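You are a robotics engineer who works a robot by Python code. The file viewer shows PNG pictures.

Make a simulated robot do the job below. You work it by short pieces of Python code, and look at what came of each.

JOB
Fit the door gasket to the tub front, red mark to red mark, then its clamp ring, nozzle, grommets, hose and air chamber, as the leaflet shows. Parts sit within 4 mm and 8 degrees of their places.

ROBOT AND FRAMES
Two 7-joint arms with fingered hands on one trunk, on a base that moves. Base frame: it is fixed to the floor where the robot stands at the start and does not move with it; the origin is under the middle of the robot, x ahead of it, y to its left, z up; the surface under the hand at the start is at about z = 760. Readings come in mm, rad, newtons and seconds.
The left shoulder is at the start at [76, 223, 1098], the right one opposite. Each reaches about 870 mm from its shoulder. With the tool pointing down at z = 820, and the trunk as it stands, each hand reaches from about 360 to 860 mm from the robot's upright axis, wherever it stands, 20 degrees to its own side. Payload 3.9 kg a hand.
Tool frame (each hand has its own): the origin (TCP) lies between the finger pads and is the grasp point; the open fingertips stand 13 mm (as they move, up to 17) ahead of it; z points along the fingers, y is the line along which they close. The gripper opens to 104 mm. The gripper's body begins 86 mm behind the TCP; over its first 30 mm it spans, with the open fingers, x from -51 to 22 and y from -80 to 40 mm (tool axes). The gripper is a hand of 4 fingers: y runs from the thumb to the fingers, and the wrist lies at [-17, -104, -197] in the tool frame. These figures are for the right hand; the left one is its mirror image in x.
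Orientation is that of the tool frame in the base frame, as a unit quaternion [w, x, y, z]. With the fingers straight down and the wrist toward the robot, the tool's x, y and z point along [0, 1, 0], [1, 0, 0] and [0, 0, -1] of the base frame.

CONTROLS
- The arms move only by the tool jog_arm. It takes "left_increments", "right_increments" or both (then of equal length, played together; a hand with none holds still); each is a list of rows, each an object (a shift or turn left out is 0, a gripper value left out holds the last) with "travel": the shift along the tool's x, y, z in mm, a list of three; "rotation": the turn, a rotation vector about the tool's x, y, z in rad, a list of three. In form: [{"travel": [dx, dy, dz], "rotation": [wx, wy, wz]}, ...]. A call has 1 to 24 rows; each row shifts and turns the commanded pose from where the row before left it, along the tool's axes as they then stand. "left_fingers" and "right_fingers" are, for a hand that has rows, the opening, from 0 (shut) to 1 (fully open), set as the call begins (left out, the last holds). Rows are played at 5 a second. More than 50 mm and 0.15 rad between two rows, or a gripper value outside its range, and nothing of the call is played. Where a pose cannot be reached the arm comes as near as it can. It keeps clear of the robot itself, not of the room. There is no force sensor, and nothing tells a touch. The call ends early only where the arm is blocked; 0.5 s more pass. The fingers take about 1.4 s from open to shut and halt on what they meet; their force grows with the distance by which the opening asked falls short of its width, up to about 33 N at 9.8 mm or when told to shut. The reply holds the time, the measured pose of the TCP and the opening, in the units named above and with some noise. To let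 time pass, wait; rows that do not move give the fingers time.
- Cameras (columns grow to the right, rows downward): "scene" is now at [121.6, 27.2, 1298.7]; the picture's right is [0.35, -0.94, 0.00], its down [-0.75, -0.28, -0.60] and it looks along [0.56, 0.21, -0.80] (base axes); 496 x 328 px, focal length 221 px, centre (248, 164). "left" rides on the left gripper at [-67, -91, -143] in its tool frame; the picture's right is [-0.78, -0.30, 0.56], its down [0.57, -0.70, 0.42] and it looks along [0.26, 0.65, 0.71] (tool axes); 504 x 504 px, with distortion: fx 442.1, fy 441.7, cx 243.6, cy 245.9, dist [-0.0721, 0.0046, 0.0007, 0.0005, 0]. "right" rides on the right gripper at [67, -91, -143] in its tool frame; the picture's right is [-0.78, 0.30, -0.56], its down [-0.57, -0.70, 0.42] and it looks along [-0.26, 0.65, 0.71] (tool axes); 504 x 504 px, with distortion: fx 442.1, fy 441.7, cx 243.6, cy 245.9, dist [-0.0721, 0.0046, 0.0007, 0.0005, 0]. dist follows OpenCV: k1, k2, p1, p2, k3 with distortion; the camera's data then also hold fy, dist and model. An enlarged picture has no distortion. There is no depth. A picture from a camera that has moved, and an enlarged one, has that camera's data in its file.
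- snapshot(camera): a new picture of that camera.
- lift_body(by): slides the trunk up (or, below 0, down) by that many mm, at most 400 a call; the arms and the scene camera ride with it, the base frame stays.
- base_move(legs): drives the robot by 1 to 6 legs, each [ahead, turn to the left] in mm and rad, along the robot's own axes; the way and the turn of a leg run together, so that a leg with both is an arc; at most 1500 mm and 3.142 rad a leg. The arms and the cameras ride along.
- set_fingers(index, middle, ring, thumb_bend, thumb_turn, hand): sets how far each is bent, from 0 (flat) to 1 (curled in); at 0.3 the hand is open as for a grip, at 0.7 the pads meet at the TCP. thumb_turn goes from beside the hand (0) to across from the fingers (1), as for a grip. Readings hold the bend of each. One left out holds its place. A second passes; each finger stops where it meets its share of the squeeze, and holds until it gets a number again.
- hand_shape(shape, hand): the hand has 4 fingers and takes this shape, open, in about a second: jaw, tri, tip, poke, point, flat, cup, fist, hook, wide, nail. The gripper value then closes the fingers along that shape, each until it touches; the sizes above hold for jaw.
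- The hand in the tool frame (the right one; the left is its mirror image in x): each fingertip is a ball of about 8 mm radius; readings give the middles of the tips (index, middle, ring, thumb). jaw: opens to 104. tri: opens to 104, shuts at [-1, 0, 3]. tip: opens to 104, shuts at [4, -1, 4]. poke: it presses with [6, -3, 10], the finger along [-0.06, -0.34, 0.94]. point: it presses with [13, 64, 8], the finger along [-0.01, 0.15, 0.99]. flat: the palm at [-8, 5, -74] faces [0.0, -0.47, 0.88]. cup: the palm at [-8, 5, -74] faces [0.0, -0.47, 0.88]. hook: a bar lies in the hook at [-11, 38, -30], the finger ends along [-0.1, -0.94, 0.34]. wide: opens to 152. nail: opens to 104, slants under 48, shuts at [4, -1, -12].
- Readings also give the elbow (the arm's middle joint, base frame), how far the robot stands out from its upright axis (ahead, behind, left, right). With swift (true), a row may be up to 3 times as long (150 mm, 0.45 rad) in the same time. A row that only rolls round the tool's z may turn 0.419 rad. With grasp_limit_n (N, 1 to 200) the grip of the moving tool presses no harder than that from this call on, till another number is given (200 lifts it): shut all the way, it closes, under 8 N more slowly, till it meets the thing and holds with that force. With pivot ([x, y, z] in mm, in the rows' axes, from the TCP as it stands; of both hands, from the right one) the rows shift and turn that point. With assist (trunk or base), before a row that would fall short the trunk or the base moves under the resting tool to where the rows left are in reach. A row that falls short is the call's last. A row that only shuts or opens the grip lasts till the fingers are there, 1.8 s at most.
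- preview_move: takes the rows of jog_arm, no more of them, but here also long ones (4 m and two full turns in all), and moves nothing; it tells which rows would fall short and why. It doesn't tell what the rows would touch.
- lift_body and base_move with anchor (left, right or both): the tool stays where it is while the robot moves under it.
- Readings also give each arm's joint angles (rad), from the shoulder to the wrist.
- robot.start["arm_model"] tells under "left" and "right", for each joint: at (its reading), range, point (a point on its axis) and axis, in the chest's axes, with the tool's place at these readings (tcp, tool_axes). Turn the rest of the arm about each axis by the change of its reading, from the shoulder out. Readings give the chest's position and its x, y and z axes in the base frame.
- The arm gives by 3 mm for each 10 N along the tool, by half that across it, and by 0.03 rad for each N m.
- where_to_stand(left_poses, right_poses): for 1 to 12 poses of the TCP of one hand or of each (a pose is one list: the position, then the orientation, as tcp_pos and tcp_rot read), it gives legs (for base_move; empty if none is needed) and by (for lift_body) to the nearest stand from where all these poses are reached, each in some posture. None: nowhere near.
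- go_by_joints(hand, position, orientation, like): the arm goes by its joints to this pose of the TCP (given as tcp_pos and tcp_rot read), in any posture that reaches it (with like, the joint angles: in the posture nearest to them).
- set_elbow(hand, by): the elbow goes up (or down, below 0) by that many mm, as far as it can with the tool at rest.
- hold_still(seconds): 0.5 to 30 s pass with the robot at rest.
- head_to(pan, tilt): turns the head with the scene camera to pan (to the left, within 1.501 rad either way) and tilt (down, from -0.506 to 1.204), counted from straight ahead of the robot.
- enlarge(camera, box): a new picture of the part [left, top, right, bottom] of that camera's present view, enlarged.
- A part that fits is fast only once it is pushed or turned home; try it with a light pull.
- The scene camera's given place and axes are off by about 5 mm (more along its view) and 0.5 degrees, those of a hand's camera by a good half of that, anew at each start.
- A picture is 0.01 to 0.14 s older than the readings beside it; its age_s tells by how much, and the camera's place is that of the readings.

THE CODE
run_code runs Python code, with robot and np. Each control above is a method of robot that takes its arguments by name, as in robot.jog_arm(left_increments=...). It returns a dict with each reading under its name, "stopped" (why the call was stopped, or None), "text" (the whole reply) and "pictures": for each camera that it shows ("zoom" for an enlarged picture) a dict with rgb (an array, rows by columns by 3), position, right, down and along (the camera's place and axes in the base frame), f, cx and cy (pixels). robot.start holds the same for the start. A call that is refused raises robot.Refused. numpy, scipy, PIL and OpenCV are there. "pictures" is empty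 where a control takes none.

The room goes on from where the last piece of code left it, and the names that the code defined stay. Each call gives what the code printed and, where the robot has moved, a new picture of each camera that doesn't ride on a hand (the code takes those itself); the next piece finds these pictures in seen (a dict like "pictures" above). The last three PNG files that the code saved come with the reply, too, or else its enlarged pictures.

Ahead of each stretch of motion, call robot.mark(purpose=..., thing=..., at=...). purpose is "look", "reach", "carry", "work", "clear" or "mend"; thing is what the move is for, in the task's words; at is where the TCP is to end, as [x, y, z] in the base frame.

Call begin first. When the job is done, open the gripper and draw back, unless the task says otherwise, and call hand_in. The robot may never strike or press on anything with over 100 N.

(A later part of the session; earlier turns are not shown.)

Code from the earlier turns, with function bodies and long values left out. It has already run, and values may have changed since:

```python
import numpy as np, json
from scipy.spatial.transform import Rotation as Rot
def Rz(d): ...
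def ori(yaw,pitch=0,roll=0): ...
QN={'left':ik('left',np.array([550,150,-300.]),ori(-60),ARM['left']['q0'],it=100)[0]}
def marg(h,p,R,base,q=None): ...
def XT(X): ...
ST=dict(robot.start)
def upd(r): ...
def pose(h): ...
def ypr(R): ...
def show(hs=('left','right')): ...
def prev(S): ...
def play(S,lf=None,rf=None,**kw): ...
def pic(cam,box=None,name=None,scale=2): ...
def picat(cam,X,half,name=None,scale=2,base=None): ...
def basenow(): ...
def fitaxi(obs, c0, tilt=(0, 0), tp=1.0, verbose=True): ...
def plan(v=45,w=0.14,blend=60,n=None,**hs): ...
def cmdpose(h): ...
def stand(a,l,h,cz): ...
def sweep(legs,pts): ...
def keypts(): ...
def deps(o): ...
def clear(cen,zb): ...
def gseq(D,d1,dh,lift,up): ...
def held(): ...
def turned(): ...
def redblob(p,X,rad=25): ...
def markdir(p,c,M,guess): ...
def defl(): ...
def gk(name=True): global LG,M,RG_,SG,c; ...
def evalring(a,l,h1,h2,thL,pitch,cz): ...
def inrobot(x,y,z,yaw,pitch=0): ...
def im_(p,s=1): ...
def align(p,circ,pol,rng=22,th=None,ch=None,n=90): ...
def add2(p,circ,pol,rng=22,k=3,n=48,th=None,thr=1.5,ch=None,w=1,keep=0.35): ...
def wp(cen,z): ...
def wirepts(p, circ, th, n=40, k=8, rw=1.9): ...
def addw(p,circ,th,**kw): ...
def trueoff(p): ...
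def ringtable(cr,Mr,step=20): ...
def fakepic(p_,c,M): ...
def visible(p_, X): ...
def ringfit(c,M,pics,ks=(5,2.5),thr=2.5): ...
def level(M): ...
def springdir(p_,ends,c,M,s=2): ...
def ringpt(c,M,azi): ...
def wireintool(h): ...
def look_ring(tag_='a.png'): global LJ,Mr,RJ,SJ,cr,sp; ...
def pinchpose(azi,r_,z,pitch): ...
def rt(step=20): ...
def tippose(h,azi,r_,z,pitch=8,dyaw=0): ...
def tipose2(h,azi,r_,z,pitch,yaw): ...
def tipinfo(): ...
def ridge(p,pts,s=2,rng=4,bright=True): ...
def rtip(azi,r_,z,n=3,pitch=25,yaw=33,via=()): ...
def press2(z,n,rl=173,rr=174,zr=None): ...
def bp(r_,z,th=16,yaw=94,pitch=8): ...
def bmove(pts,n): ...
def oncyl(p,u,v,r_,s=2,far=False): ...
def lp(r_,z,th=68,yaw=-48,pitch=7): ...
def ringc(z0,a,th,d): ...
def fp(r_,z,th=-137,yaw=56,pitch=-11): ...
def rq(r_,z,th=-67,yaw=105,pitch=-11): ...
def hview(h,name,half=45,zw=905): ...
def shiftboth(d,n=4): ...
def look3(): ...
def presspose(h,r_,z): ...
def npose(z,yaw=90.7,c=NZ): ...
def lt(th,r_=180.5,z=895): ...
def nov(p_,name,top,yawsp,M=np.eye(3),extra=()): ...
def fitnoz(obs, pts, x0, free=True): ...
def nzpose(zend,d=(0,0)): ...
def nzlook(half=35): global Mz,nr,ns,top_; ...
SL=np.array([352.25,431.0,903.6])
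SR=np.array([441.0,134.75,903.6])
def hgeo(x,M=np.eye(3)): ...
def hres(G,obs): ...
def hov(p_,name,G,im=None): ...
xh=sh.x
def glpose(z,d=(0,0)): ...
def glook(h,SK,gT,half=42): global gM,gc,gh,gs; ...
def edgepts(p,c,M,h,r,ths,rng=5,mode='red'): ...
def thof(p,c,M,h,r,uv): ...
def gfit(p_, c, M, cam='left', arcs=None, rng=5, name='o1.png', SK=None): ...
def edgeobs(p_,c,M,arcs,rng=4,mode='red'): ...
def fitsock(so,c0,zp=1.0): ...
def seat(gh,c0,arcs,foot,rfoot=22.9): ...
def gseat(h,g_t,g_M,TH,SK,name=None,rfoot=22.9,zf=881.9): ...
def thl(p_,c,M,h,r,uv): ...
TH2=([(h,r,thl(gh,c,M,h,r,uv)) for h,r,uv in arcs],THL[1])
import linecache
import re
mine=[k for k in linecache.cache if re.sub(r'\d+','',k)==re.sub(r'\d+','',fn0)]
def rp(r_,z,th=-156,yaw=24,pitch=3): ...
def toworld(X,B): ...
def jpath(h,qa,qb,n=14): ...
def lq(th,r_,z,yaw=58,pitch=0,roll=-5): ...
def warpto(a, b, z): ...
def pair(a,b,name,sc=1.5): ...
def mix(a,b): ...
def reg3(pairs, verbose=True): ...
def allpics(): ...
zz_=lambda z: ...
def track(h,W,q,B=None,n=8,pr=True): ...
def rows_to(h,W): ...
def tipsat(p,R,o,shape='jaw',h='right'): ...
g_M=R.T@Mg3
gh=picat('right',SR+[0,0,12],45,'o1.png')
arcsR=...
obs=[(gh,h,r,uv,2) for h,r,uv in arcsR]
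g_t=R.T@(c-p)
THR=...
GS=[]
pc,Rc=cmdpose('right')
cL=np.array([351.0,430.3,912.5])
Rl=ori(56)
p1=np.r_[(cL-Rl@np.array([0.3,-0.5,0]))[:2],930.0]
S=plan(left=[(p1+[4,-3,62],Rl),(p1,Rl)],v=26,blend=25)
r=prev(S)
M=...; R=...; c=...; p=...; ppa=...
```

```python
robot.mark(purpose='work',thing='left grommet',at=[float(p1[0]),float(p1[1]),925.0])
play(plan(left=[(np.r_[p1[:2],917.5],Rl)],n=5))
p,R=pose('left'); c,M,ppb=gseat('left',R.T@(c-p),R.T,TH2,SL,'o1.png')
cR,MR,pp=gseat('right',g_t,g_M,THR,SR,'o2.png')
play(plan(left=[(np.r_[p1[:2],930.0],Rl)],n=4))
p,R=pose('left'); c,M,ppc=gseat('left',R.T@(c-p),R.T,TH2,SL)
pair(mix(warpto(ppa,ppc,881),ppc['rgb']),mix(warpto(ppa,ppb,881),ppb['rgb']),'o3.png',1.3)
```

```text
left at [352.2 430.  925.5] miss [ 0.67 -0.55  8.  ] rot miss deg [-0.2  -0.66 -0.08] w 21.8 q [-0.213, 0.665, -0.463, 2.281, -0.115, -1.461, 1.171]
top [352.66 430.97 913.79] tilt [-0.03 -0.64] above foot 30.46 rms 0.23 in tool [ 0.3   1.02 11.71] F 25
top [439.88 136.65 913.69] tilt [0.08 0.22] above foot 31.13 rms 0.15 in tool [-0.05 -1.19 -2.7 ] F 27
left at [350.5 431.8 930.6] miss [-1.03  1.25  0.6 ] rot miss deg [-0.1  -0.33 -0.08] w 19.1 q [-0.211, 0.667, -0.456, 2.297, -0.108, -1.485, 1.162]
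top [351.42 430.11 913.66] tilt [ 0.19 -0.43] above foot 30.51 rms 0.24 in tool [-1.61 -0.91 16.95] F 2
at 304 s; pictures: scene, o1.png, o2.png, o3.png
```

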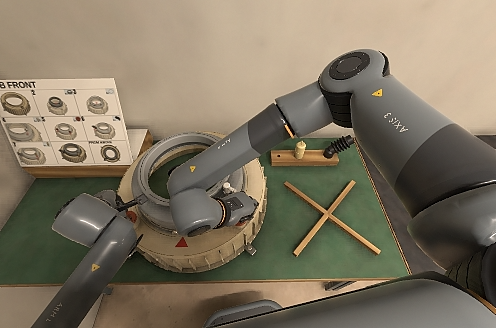

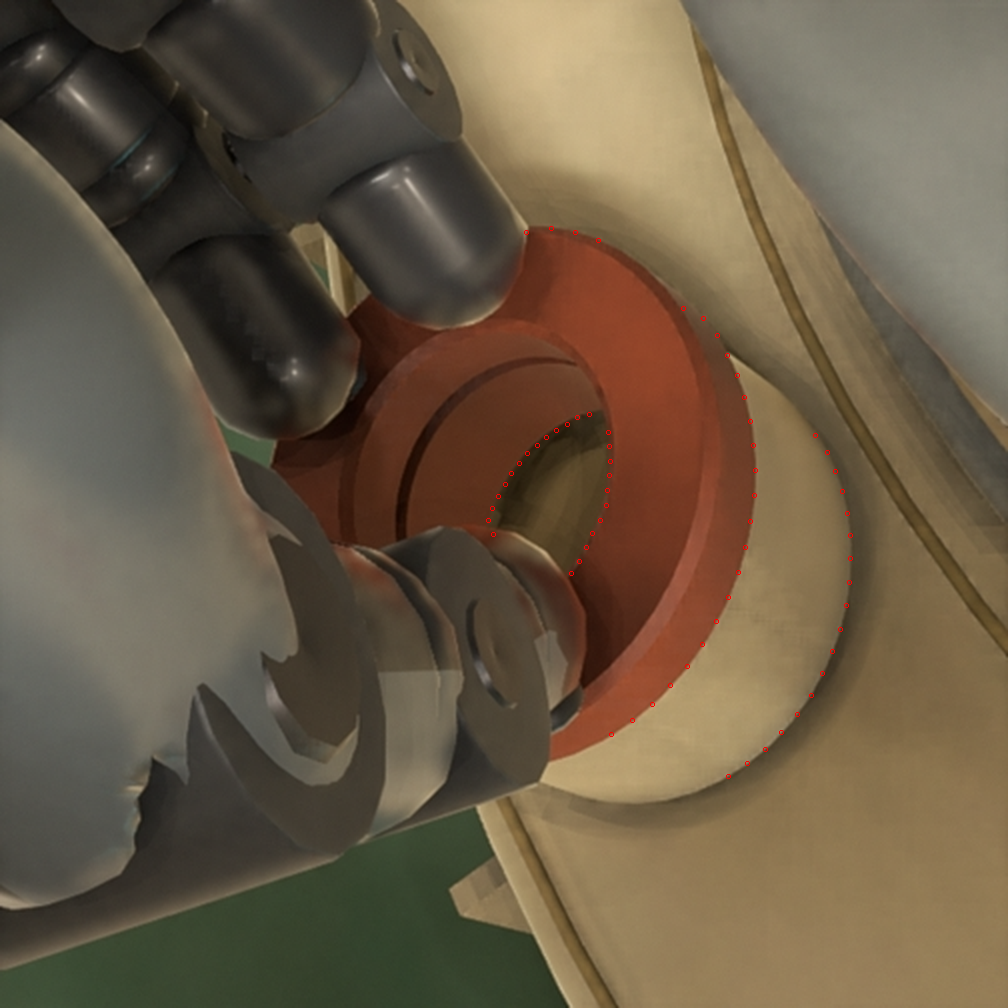

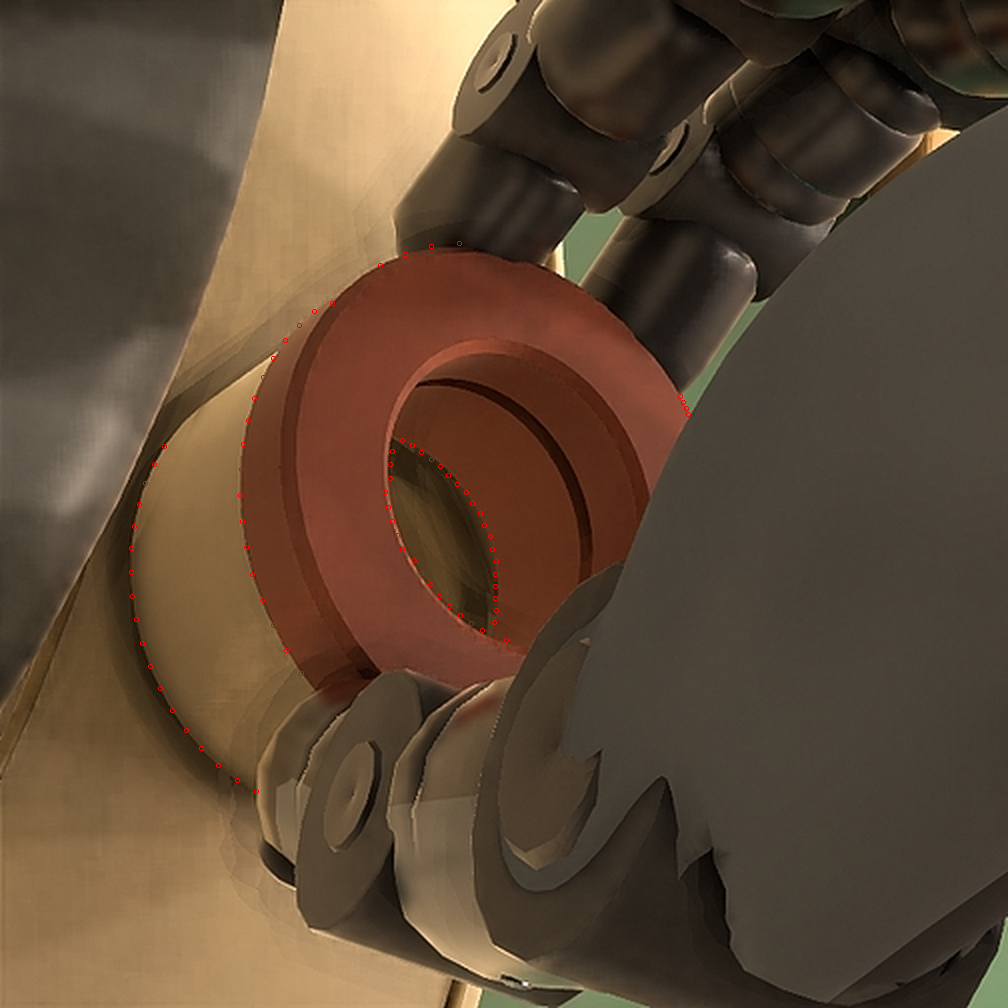

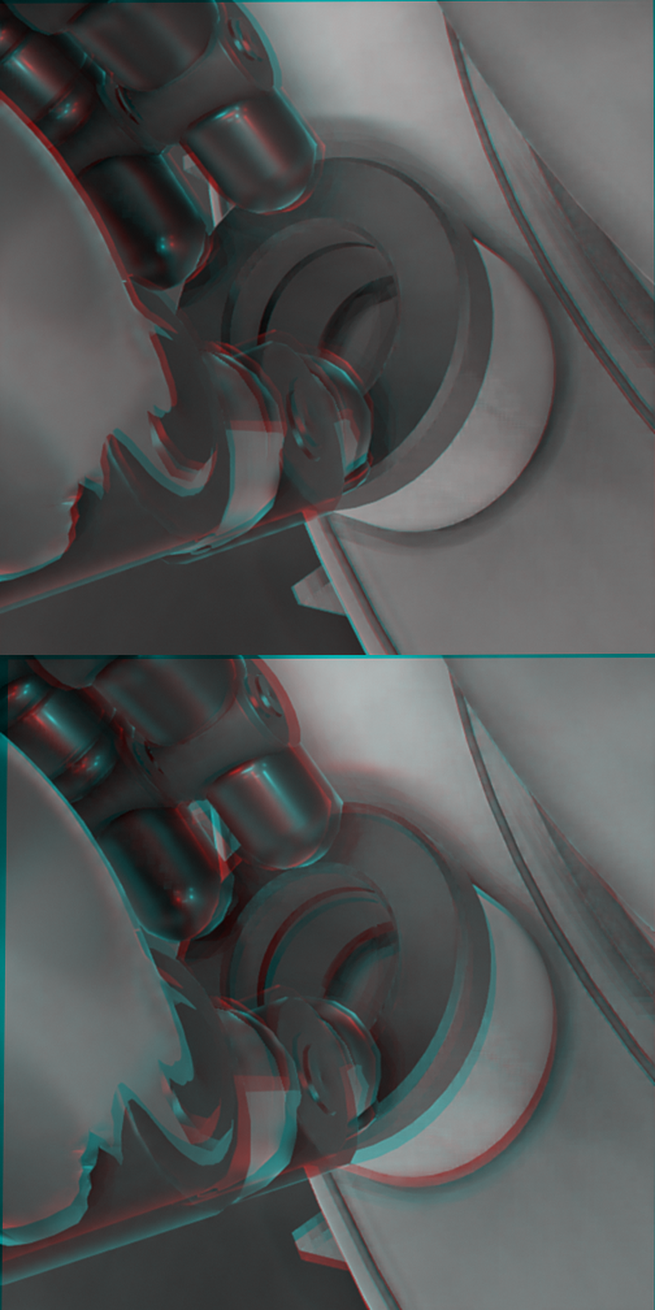

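```python
pc,Rc=cmdpose('right')
robot.mark(purpose='work',thing='right grommet',at=[float(pc[0]),float(pc[1]),913.0])
for z,n_,nm in((912.8,4,'o1.png'),(914.6,1,'o2.png')):
    play(plan(right=[(np.r_[pc[:2],z],Rc)],n=n_,blend=1))
    cR,MR,pp=gseat('right',g_t,g_M,THR,SR,nm); GS.append(pp)
```

```text
right at [440.  137.9 913.3] miss [-0.43  1.62  0.5 ] rot miss deg [-0.26 -0.01 -0.23] w 38.0 q [1.499, 0.443, -1.785, 1.799, -1.944, 1.682, -0.319]
top [439.52 137.41 914.77] tilt [-0.08 -0.15] above foot 31.33 rms 0.17 in tool [-0.68 -0.11 -1.47] F -0
right at [440.1 137.7 916.3] miss [-0.33  1.42  1.7 ] rot miss deg [-0.15  0.04 -0.08] w 38.0 q [1.503, 0.447, -1.784, 1.805, -1.941, 1.684, -0.319]
top [438.78 134.98 916.44] tilt [-0.2  -0.19] above foot 33.80 rms 0.16 in tool [-2.99  0.48 -0.13] F 5
at 306 s; pictures: scene, o1.png, o2.png
```

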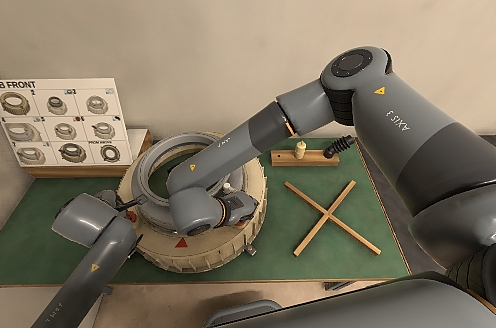

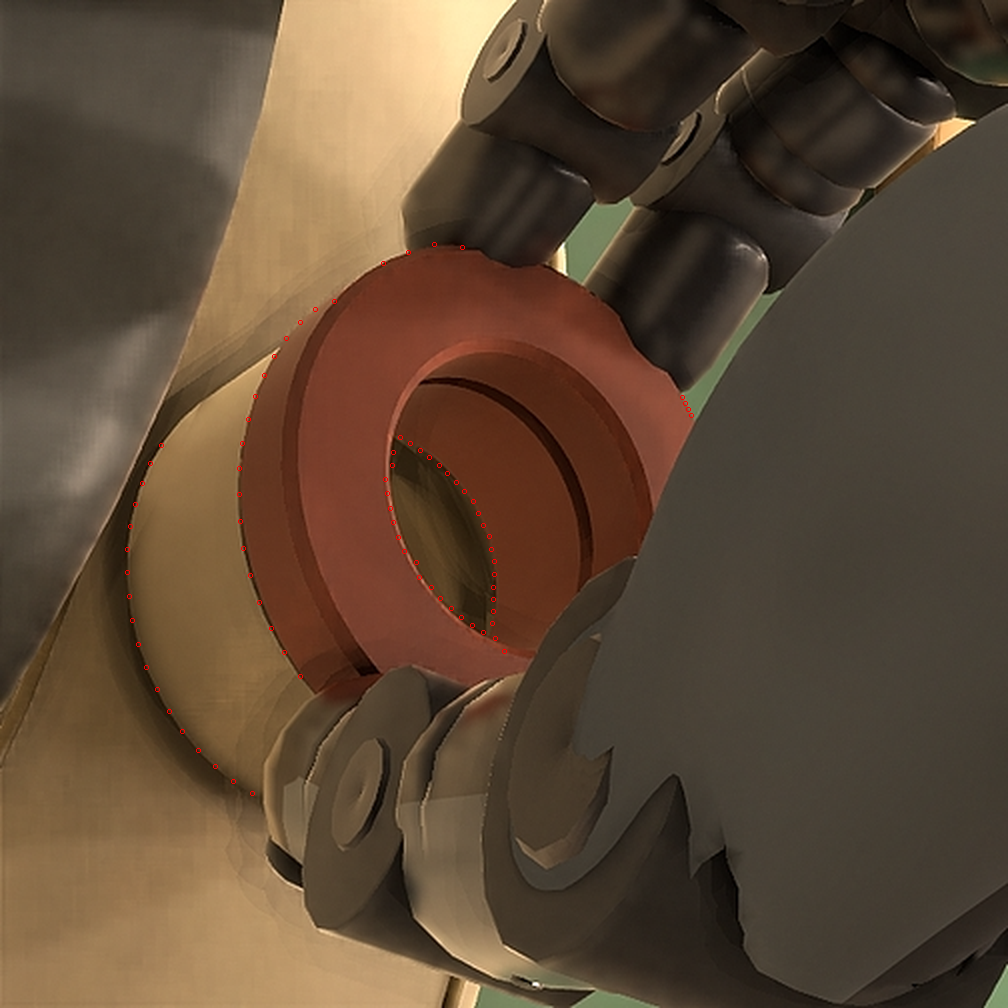

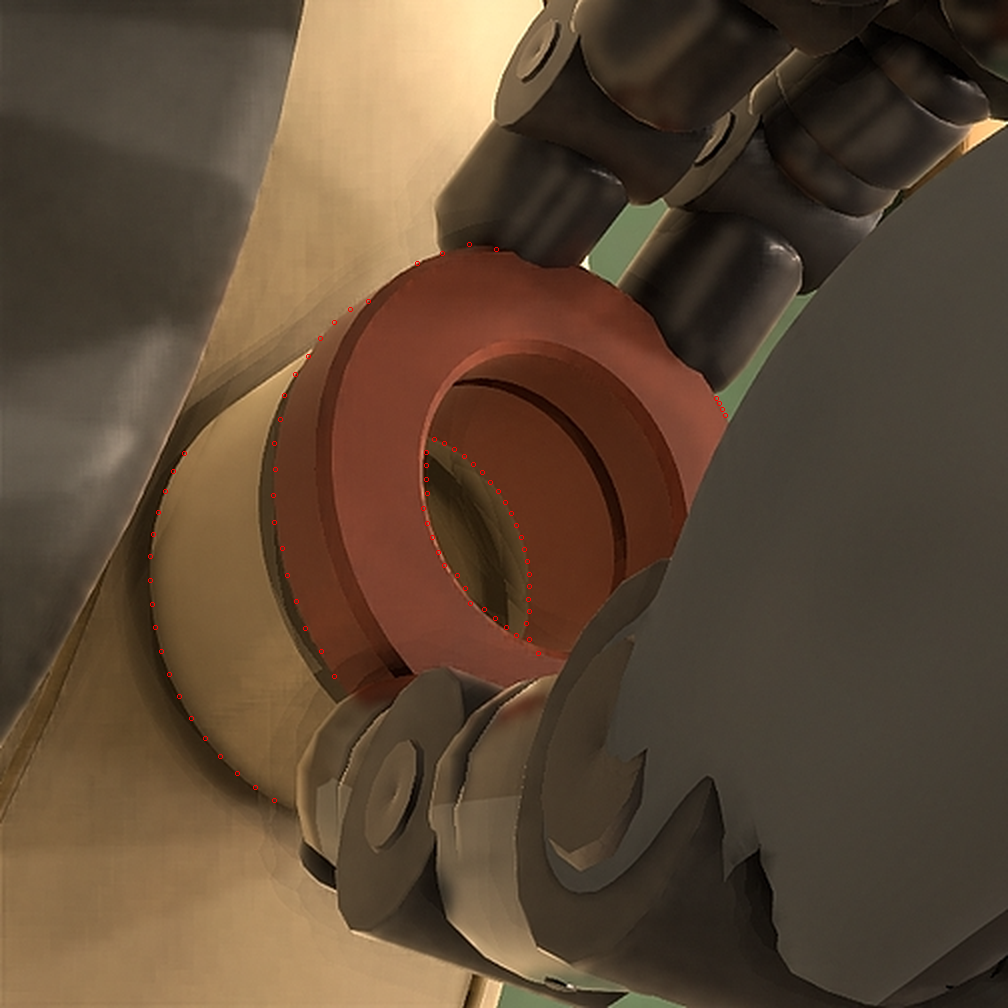

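```python
pc,Rc=cmdpose('right'); xy=pc[:2]+[-0.1,0.4]
zz_=lambda z:(np.r_[xy,z],Rc)
play({'right':[(pc,Rc)]+[zz_(z) for z in(912,908,904.5,904.5,908,910.5)]})
cR,MR,pp=gseat('right',g_t,g_M,THR,SR)
robot.mark(purpose='clear',thing='right grommet',at=[float(xy[0]-4),float(xy[1]-8),950.0])
S={'right':[cmdpose('right')]+[zz_(z) for z in(911,912.5,916,924)]+[(np.r_[xy+[-1,-2],936],Rc),(np.r_[xy+[-3,-6],946],Rc),(np.r_[xy+[-4,-8],950],Rc)]}
play(S,rf=0.54)
p,R=pose('right'); cR,MR,ppR=gseat('right',R.T@(cR-p),R.T,THR,SR,'o1.png')
pic('right',name='o2.png')
```

```text
right at [441.2 137.6 912.2] miss [0.83 0.88 1.7 ] rot miss deg [-0.11 -0.05 -0.24] w 38.0 q [1.497, 0.442, -1.789, 1.796, -1.946, 1.681, -0.318]
top [439.94 135.81 913.45] tilt [0.14 0.45] above foot 31.14 rms 0.17 in tool [-2.19  0.   -1.25] F 8
right at [436.5 130.2 948.2] miss [ 0.13  1.48 -1.8 ] rot miss deg [-0.    0.   -0.24] w 55.4 q [1.553, 0.503, -1.745, 1.894, -1.89, 1.724, -0.307]
top [438.82 135.58 913.53] tilt [ 0.28 -0.32] above foot 30.96 rms 0.09 in tool [ 5.73 -1.21 34.67] F -8
at 309 s; pictures: scene, o1.png, o2.png
```

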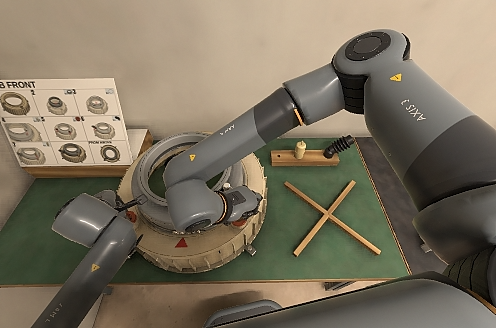

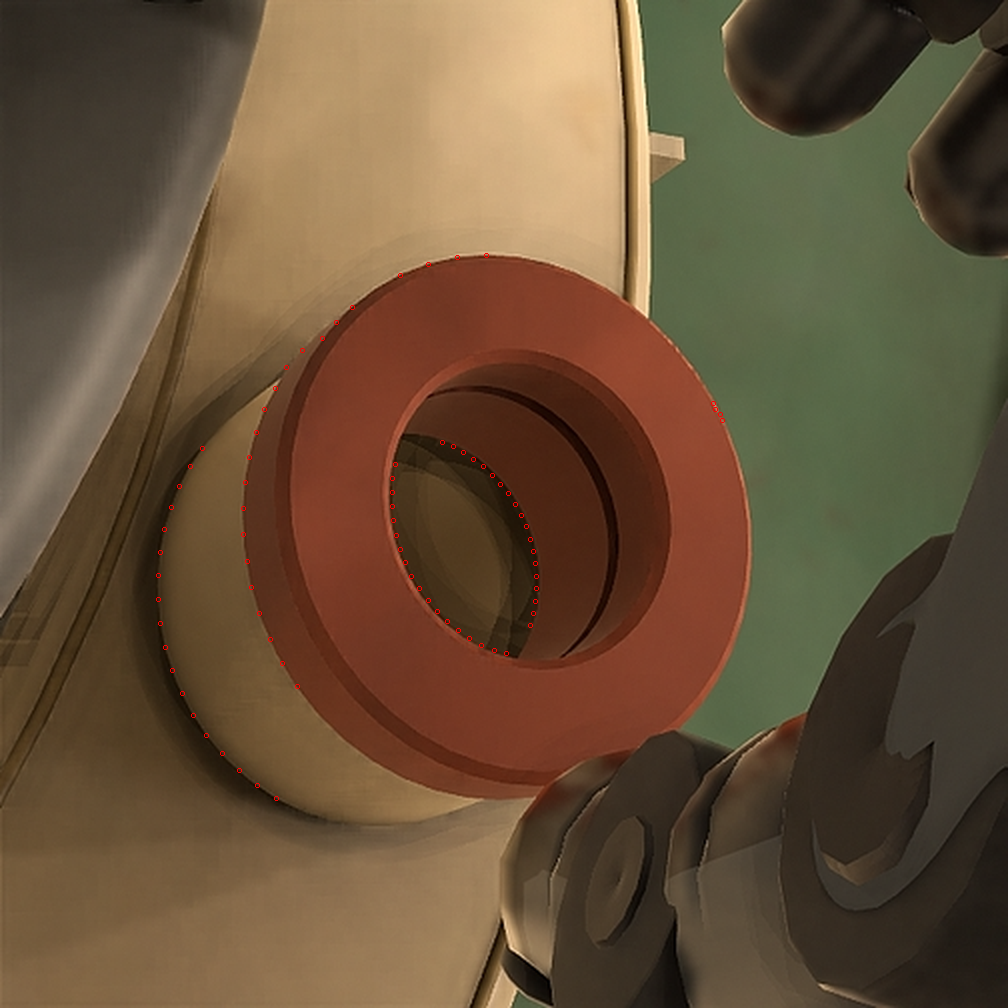

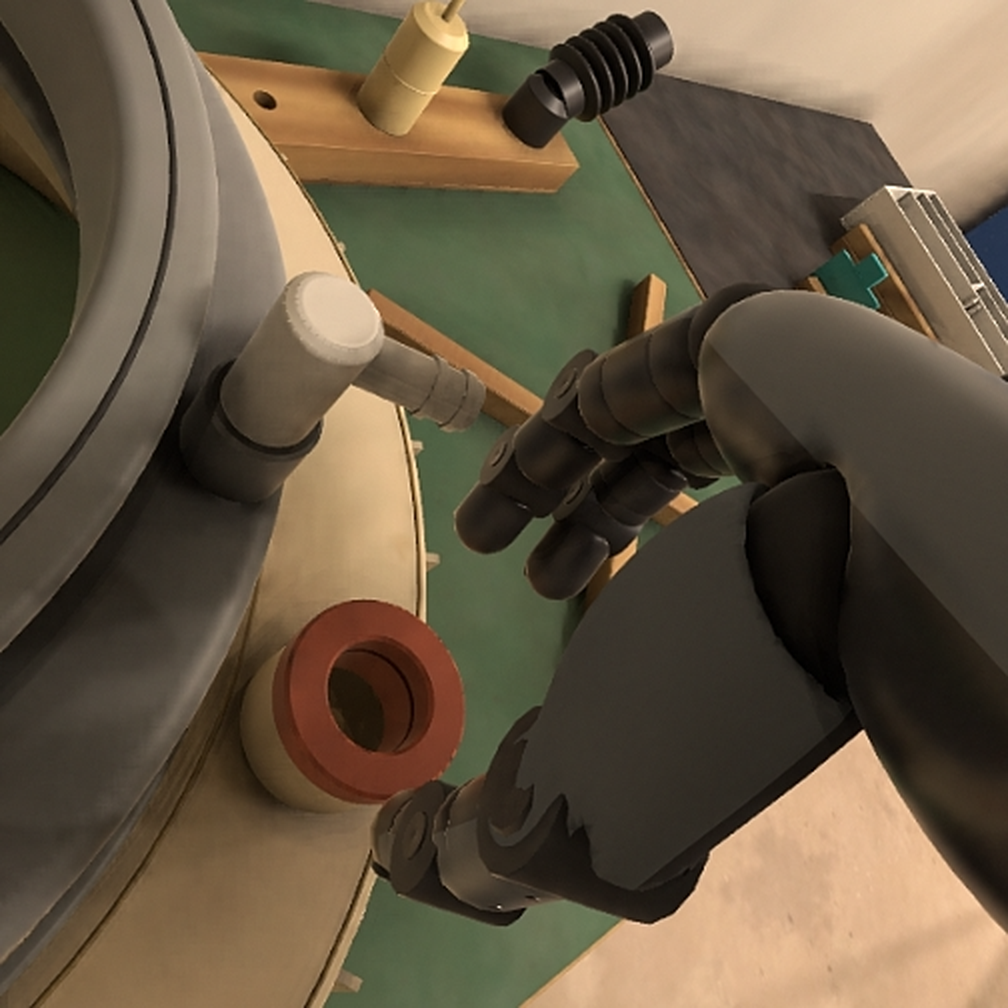

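```python
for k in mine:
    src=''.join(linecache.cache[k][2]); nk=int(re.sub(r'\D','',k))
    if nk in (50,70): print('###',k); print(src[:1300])
HP=np.array([843.2,-115.9,814.0]); HT=np.array([351.3,430.3,913+22.0]); CP=np.array([808.0,0.1,845.0]); CT=np.array([439.6,135.6,913+53.0])
seedsL=[np.array(ST['left_joint angles']),QN['left'],np.array([1.3,0.9,-1.5,1.5,-0.9,1.0,1.5])]
def best(h,p,R,Bz,seeds):
    o=[marg(h,p,R,Bz,s)[:2] for s in seeds]; i=int(np.argmax([x[0] for x in o])); return round(o[i][0],2),i
qL=np.array(ST['left_joint angles']); qR=np.array(ST['right_joint angles'])
for a,l,hd,cz in [(83,-150,-30,1290),(83,-150,-30,1230),(83,-150,-15,1260),(83,-110,-30,1260),(83,-28,-30,1260),(83,-28,-45,1260),(83,-70,-40,1260),(83,-200,-10,1260),(83,-250,0,1260),(83,-300,10.6,1260)]:
    Bz=stand(a,l,hd,cz)
    print((a,l,hd,cz),'hose',round(marg('left',HP,ori(28.5),Bz,qL)[0],2),round(marg('left',HP+[0,0,60],ori(28.5),Bz,qL)[0],2),best('left',HT,ori(-121.3),Bz,seedsL),best('left',HT+[0,0,45],ori(-121.3),Bz,seedsL),
      '| cham L',[best('left',CP,ori(y),Bz,seedsL)[0] for y in(-30,10,50)],[best('left',CT+[0,0,40],ori(y),Bz,seedsL)[0] for y in(-65,115)],
      '| R',[best('right',CP,ori(y),Bz,[qR,QN['right']])[0] for y in(-10,30,70)],[best('right',CT+[0,0,40],ori(y),Bz,[qR,QN['right']])[0] for y in(-65,115)])
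```

```text
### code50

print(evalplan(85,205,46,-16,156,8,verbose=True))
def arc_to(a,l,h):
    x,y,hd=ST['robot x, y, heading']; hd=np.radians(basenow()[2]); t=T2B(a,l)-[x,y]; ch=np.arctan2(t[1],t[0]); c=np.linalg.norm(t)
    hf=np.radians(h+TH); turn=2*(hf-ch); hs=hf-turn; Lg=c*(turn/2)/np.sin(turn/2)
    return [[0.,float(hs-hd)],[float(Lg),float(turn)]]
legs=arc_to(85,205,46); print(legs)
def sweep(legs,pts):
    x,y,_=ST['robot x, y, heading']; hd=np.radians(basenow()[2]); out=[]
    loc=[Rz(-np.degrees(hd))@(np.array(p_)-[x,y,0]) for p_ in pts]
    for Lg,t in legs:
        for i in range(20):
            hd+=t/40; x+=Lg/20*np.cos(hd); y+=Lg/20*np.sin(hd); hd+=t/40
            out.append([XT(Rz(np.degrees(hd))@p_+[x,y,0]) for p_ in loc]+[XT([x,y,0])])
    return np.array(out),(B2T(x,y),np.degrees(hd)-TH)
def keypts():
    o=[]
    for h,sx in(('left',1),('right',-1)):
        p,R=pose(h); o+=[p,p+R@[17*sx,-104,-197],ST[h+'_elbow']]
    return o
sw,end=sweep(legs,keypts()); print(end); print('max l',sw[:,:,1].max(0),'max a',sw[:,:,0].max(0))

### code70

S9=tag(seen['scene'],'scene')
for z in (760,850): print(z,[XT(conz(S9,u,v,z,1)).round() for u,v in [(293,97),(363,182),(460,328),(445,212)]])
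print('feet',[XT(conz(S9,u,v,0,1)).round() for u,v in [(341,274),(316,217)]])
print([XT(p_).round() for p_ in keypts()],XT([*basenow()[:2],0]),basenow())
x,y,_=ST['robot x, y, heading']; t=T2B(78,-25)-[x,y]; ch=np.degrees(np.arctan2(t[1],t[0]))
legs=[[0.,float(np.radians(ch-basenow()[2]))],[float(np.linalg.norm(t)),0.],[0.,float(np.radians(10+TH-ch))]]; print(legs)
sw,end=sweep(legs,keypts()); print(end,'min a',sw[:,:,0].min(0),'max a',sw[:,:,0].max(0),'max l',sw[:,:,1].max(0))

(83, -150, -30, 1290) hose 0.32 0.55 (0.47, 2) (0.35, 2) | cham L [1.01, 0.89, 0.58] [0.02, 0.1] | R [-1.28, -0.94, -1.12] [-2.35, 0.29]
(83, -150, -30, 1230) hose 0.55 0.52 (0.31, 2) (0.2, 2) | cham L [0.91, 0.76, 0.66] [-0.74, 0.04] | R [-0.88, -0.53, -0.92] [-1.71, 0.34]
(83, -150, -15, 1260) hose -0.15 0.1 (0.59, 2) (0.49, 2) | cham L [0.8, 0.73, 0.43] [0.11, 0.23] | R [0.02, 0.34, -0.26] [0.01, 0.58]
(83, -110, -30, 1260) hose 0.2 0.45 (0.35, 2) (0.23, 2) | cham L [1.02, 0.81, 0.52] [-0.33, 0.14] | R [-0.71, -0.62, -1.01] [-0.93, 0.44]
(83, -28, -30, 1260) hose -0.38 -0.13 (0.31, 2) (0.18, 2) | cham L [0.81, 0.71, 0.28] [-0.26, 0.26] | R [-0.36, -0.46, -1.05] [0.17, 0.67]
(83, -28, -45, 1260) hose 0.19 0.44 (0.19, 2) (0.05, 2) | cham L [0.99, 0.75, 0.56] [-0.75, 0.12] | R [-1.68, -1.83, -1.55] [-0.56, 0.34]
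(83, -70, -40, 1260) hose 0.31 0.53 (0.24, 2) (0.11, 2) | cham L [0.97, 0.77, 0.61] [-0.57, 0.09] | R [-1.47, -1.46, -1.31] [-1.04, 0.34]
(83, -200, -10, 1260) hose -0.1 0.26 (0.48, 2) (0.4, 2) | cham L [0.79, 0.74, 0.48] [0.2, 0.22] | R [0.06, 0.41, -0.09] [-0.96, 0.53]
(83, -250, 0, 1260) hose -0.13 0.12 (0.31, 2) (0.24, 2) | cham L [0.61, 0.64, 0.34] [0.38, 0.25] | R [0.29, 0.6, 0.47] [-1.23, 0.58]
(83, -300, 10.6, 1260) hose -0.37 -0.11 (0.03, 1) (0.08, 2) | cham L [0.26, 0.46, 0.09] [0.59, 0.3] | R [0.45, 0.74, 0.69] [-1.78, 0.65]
at 309 s; pictures: none, as the robot has not moved
```

```python
B0=basenow()
def trackB(h,D,q,Bz,n=8):
    mm=9
    for (a,Ra),(b,Rb) in zip(D[:-1],D[1:]):
        for f in np.linspace(0,1,n+1)[1:]:
            R_=Rot.from_rotvec(Rot.from_matrix(Rb@Ra.T).as_rotvec()*f).as_matrix()@Ra
            m,q,pts=marg(h,a+(b-a)*f,R_,Bz,q); mm=min(mm,m)
        print('  ',b.round(),round(ypr(Rb)[0]),round(m,2),q.round(2),'elbow',toworld(pts[3],Bz)[0].round(),'wrist',toworld(pts[5],Bz)[0].round())
    print('  min',round(mm,2)); return q
def turnp(pr,deg):
    c=np.array([B0[0],B0[1],0]); return c+Rz(deg)@(pr[0]-c),Rz(deg)@pr[1]
for dT,cz in((-58,1293),(-58,1250)):
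    BA=(B0[0],B0[1],B0[2]+dT,cz); dz=np.array([0,0,cz-1293]); print('turn',dT,cz)
    t0=(np.array([443,504,1030.]),ori(75))
    q=trackB('left',[cmdpose('left'),t0],qL,B0)
    t1=turnp(t0,dT); t2=(np.array([700,-60,1030.]),ori(0))
    q=trackB('left',[t1,(HP+[-20,0,110],ori(28.5)),(HP,ori(28.5)),(HP+[0,0,50],ori(28.5)),(np.array([690,-50,1060.]),ori(-40))],q,BA)
    t3=turnp((np.array([690,-50,1060.]),ori(-40)),-dT)
    q=trackB('left',[t3,(HT+[0,30,80],ori(-70)),(HT+[0,0,45],ori(-121.3)),(HT,ori(-121.3))],q,B0)
print('right'); q=trackB('right',[cmdpose('right'),(np.array([600,20,980.]),ori(-20)),(CP+[0,0,80],ori(0)),(CP,ori(0)),(CP+[0,0,60],ori(0)),(np.array([520,40,1020.]),ori(-45)),(CT+[0,0,40],ori(-65)),(CT,ori(-65))],qR,B0)
lf=pic('scene',[92,136,128,166],'o1.png')
```

```text
turn -58 1293
   [ 443.  504. 1030.] 75 0.21 [ 0.29  0.05 -0.09  1.92 -0.46 -1.8   0.81] elbow [ 147.  285. 1026.] wrist [ 400.  407. 1227.]
  min 0.21
   [ 823. -116.  924.] 29 0.51 [ 0.67  0.11 -0.14  1.04 -0.39 -1.47  1.29] elbow [ 444.   49. 1085.] wrist [ 723. -151. 1121.]
   [ 843. -116.  814.] 29 0.05 [ 0.81  0.17 -0.45  0.5  -0.15 -1.11  1.56] elbow [ 469.   33. 1116.] wrist [ 743. -151. 1011.]
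   [ 843. -116.  864.] 29 0.35 [ 0.75  0.27 -0.49  0.8  -0.07 -1.31  1.51] elbow [ 475.   65. 1107.] wrist [ 743. -151. 1061.]
   [ 690.  -50. 1060.] -40 0.3 [ 0.23  1.1  -0.29  2.21  0.8  -1.28  0.63] elbow [ 457.  328. 1166.] wrist [ 621.   30. 1257.]
  min 0.05
   [ 351.  460. 1015.] -70 0.53 [ 0.24  1.31 -0.25  1.98  1.93 -1.4  -1.19] elbow [ -16.  504. 1223.] wrist [ 331.  564. 1212.]
   [351. 430. 980.] -121 0.39 [ 0.87  1.28 -1.01  1.86  2.04 -1.61 -1.88] elbow [  80.  521. 1268.] wrist [ 420.  511. 1177.]
   [351. 430. 935.] -121 0.48 [ 0.89  1.24 -1.14  1.8   2.   -1.52 -1.95] elbow [  92.  519. 1259.] wrist [ 420.  511. 1132.]
  min 0.29
turn -58 1250
   [ 443.  504. 1030.] 75 0.21 [ 0.29  0.05 -0.09  1.92 -0.46 -1.8   0.81] elbow [ 147.  285. 1026.] wrist [ 400.  407. 1227.]
  min 0.21
   [ 823. -116.  924.] 29 0.46 [ 0.7   0.07 -0.04  1.11 -0.46 -1.54  1.19] elbow [ 442.   36. 1047.] wrist [ 723. -151. 1121.]
   [ 843. -116.  814.] 29 0.28 [ 0.75  0.16 -0.28  0.73 -0.27 -1.26  1.44] elbow [ 462.   45. 1060.] wrist [ 743. -151. 1011.]
   [ 843. -116.  864.] 29 0.47 [ 0.73  0.22 -0.31  0.92 -0.2  -1.41  1.4 ] elbow [ 469.   61. 1059.] wrist [ 743. -151. 1061.]
   [ 690.  -50. 1060.] -40 0.28 [ 0.29  1.07 -0.2   2.23  0.87 -1.4   0.61] elbow [ 467.  318. 1124.] wrist [ 621.   30. 1257.]
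  min 0.18
   [ 351.  460. 1015.] -70 0.53 [ 0.24  1.31 -0.25  1.98  1.93 -1.41 -1.19] elbow [ -16.  504. 1222.] wrist [ 331.  564. 1212.]
   [351. 430. 980.] -121 0.39 [ 0.87  1.28 -1.01  1.86  2.04 -1.61 -1.88] elbow [  80.  521. 1268.] wrist [ 420.  511. 1177.]
   [351. 430. 935.] -121 0.48 [ 0.89  1.24 -1.14  1.8   2.   -1.52 -1.95] elbow [  92.  519. 1259.] wrist [ 420.  511. 1132.]
  min 0.29
right
   [600.  20. 980.] -20 0.41 [ 1.6   1.2  -1.85  2.1  -2.16  1.4  -0.94] elbow [ 539. -238. 1373.] wrist [ 496.   40. 1177.]
   [808.   0. 925.] 0 0.72 [ 1.26  1.18 -1.62  1.39 -2.15  0.81 -1.81] elbow [ 540. -255. 1306.] wrist [ 704.  -17. 1122.]
   [808.   0. 845.] 0 0.63 [ 1.17  1.02 -1.68  1.21 -2.23  0.7  -1.71] elbow [ 546. -225. 1265.] wrist [ 704.  -17. 1042.]
   [808.   0. 905.] 0 0.69 [ 1.24  1.14 -1.64  1.36 -2.17  0.78 -1.78] elbow [ 542. -248. 1297.] wrist [ 704.  -17. 1102.]
   [ 520.   40. 1020.] -45 0.41 [ 1.8   0.96 -1.91  2.1  -1.74  1.6  -0.42] elbow [ 542. -161. 1408.] wrist [ 434.  102. 1217.]
   [ 440.  136. 1006.] -65 0.45 [ 1.9   0.47 -1.95  1.76 -1.3   1.56 -0.06] elbow [ 509.  -21. 1406.] wrist [ 380.  223. 1203.]
   [440. 136. 966.] -65 0.48 [ 1.81  0.41 -1.96  1.7  -1.37  1.53 -0.03] elbow [ 513.  -11. 1374.] wrist [ 380.  223. 1163.]
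  min 0.41
at 309 s; pictures: scene, o1.png
```

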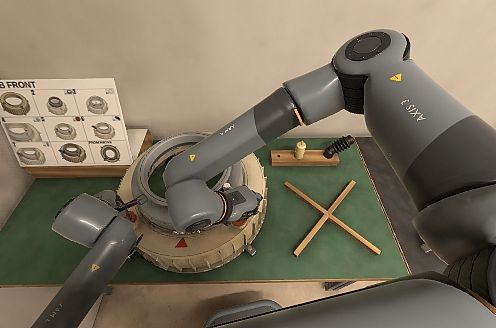

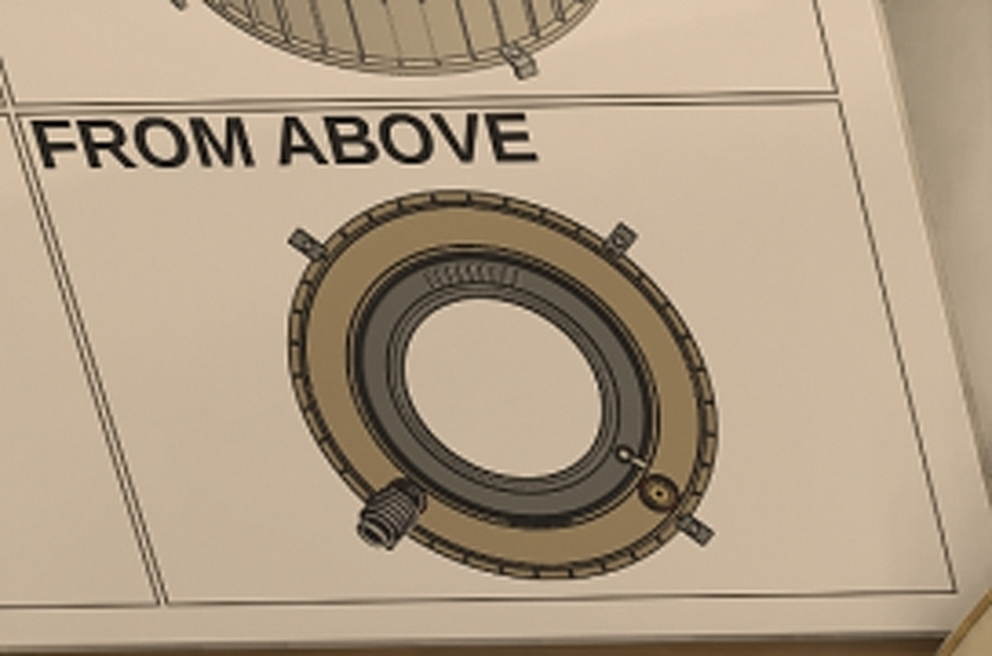

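```python
pc,Rc=cmdpose('left')
t0=(np.array([458,527,1026.]),ori(90))
S=plan(left=[(pc+[0,0,50],ori(60)),(np.array([385,470,1020.]),ori(74)),t0],v=36,blend=25); r=prev(S)
robot.mark(purpose='reach',thing='hose',at=[float(x) for x in HP])
if 'fall short' not in r['text']:
    play(S,lf=0.62); show()
    sw,end=sweep([[0,np.radians(-65)]],keypts()); print(sw[::4].round()[:, :, :2].reshape(5,-1))
```

```text
9 rows: every row is in reach
left fingertips at the last pose, as now bent (base frame): [[466.0, 544.0, 1022.0], [447.0, 544.0, 1023.0], [428.0, 520.0, 1080.0], [458.0, 509.0, 1023.0]]
left at [ 458.7  526.3 1025.5] miss [ 0.7 -0.7 -0.5] rot miss deg [-0.11  0.    0.  ] w 63.2 q [0.422, 0.471, -0.353, 1.82, -0.061, -1.976, 1.4]
left [ 458.7  526.3 1025.5] ypr [90.    0.11  0.  ] w 63.2 q [0.422, 0.471, -0.353, 1.82, -0.061, -1.976, 1.4] elbow [131.9, 395.5, 1070.6]
right [435.9 130.  948.2] ypr [-35.23   0.05  -0.1 ] w 55.4 q [1.553, 0.504, -1.747, 1.894, -1.89, 1.724, -0.307] elbow [539.8, -49.2, 1313.1]
base [86.8, -3.4, 0.477] chest [86.6, -2.8, 1293.5] t 311.4
[[ 612.  343.  561.  251.  261.  331.  456.  -22.  383.   54.  492. -226.   82.  -28.]
 [ 682.  214.  612.  136.  337.  282.  448. -106.  394.  -16.  437. -313.   82.  -28.]
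 [ 721.   73.  635.   13.  400.  217.  421. -186.  388.  -86.  364. -386.   82.  -28.]
 [ 728.  -74.  630. -112.  447.  139.  377. -258.  367. -154.  277. -440.   82.  -28.]
 [ 701. -218.  597. -234.  475.   53.  317. -319.  332. -215.  179. -473.   82.  -28.]]
at 311 s; pictures: scene
```

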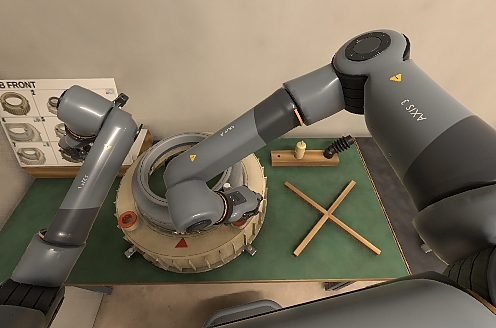

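```python
r=upd(robot.set_elbow(hand='left',by=70)); show()
if ST['left_elbow'][2]>1120:
    r=upd(robot.base_move(legs=[[0,float(np.radians(-64))]])); show(); print(basenow())
    hs=picat('scene',HP+[15,-30,25],70); G_=hgeo(xh); hov(hs,'o1.png',G_)
    hl0=pic('left',name='o2.png'); hl=picat('left',HP+[15,-30,25],70,base=hl0); hov(hl,'o3.png',G_)
```

```text
left [ 458.5  526.4 1025.4] ypr [89.89 -0.11 -0.11] w 63.2 q [0.531, 0.824, -0.611, 1.908, 0.347, -1.944, 1.733] elbow [108.6, 464.9, 1136.1]
right [435.8 130.  948.2] ypr [-35.23   0.05  -0.1 ] w 55.4 q [1.553, 0.504, -1.747, 1.894, -1.89, 1.724, -0.307] elbow [539.8, -49.2, 1313.1]
base [86.8, -3.4, 0.477] chest [86.5, -2.7, 1293.4] t 312.5
left [ 724.2 -111.2 1025.5] ypr [25.32  0.1  -0.06] w 63.2 q [0.529, 0.82, -0.607, 1.906, 0.346, -1.943, 1.73] elbow [517.8, 182.3, 1132.9]
right [ 356.1 -259.7  949. ] ypr [-99.87  -0.01  -0.11] w 55.4 q [1.552, 0.501, -1.747, 1.892, -1.89, 1.724, -0.307] elbow [238.3, -430.3, 1311.9]
base [84.8, -2.2, -0.654] chest [86.5, -2.5, 1293.4] t 315.8
(86.5, -2.5, -37.364930763490186, 1293.4)
at 316 s; pictures: scene, o1.png, o2.png, o3.png
```

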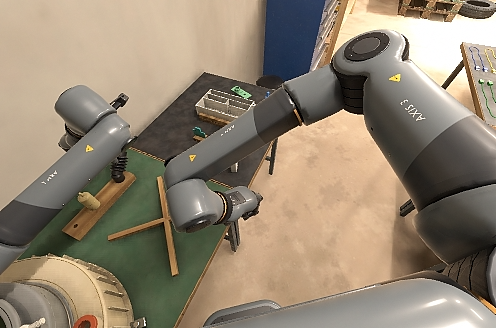

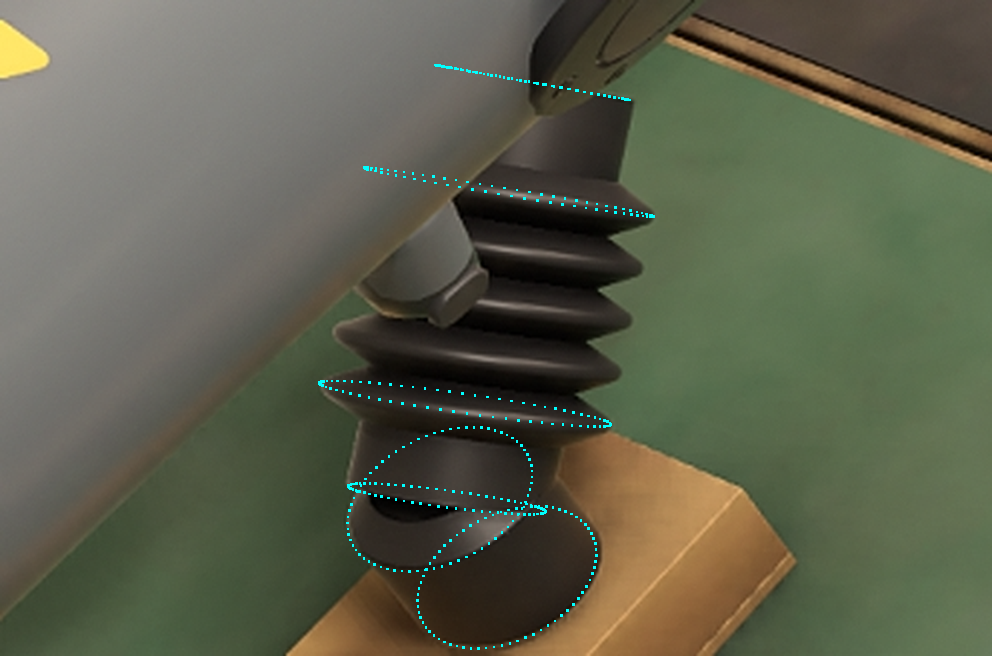

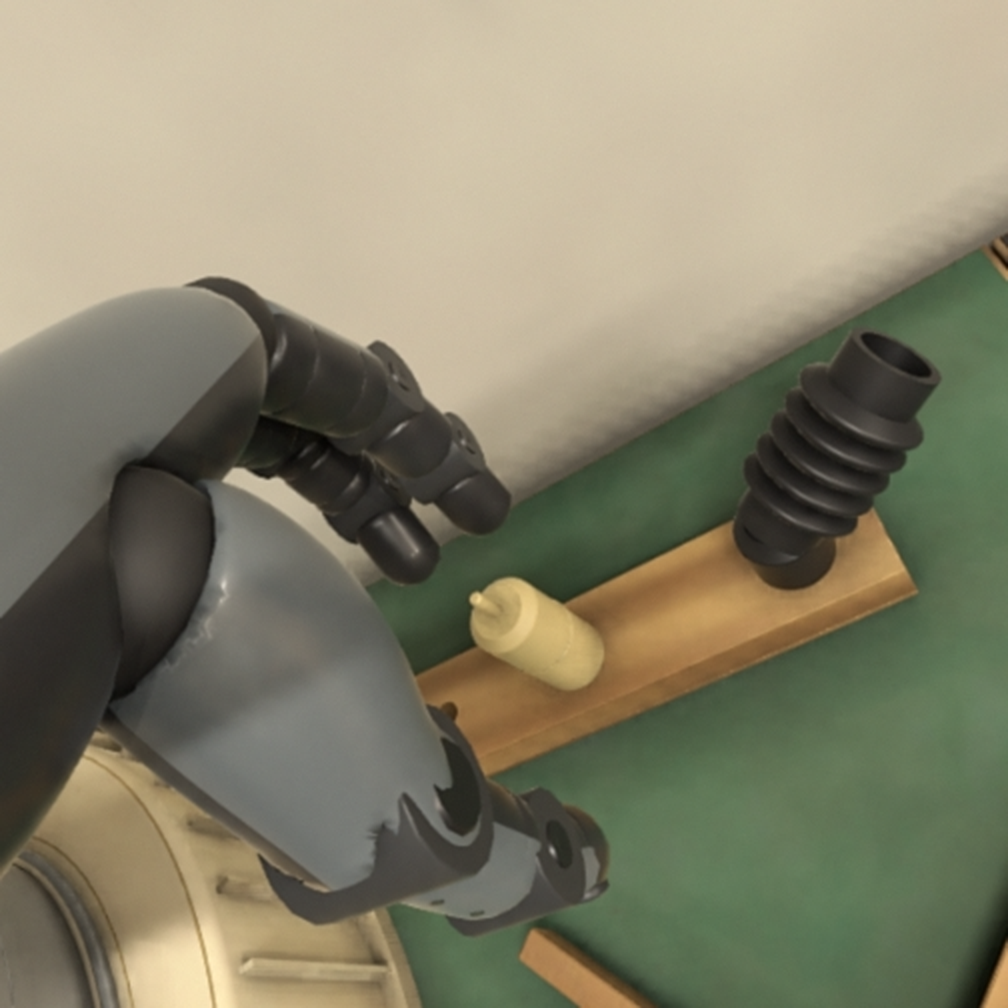

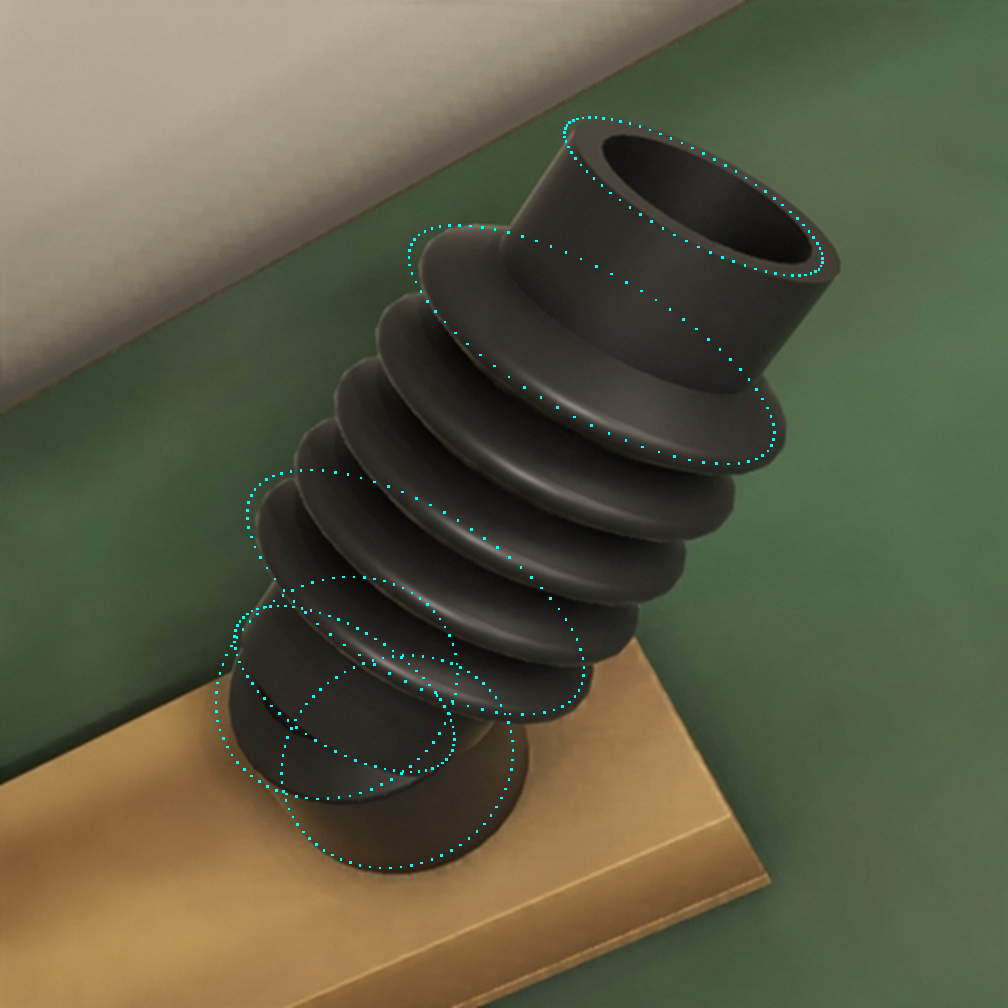

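```python
import inspect
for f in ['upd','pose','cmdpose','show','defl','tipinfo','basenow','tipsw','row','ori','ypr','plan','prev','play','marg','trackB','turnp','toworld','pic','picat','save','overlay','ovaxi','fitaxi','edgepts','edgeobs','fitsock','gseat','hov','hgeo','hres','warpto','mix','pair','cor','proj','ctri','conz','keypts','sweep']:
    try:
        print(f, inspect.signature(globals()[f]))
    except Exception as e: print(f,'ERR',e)
show()
print(B0)
print(xh, HP, HT)
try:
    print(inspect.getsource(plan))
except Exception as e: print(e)
```

```text
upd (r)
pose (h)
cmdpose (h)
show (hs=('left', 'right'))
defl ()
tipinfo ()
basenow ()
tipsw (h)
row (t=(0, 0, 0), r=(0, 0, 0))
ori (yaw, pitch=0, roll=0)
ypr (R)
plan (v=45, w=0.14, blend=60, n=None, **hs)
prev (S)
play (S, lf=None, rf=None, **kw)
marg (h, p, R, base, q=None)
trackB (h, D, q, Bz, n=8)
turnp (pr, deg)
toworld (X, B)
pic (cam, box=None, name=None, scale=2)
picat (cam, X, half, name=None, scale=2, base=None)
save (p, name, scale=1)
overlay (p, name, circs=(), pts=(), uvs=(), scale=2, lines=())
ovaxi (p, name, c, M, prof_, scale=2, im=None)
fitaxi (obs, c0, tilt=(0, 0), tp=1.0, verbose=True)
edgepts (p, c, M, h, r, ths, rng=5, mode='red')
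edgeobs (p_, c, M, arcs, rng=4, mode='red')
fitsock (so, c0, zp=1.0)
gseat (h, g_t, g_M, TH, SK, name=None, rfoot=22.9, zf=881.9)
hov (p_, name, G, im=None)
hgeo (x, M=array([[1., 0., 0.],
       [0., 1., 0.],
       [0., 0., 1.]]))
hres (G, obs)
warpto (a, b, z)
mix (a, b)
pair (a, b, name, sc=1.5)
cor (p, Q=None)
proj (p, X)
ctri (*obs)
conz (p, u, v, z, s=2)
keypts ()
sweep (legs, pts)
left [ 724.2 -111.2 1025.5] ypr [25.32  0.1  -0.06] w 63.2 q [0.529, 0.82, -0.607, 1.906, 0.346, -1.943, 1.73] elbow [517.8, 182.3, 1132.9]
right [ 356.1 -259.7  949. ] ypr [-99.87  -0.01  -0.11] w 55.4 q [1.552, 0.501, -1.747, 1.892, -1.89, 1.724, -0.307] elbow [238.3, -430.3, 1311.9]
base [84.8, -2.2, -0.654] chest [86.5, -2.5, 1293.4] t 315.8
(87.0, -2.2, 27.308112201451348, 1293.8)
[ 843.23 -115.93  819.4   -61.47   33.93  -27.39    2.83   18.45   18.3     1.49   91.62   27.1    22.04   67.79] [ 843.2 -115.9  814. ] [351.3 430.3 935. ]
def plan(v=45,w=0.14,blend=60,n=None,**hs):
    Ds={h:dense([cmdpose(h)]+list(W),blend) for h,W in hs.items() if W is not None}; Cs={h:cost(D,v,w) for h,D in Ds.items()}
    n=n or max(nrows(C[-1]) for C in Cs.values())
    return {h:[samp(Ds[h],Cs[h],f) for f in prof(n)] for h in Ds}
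at 316 s; pictures: none, as the robot has not moved
```

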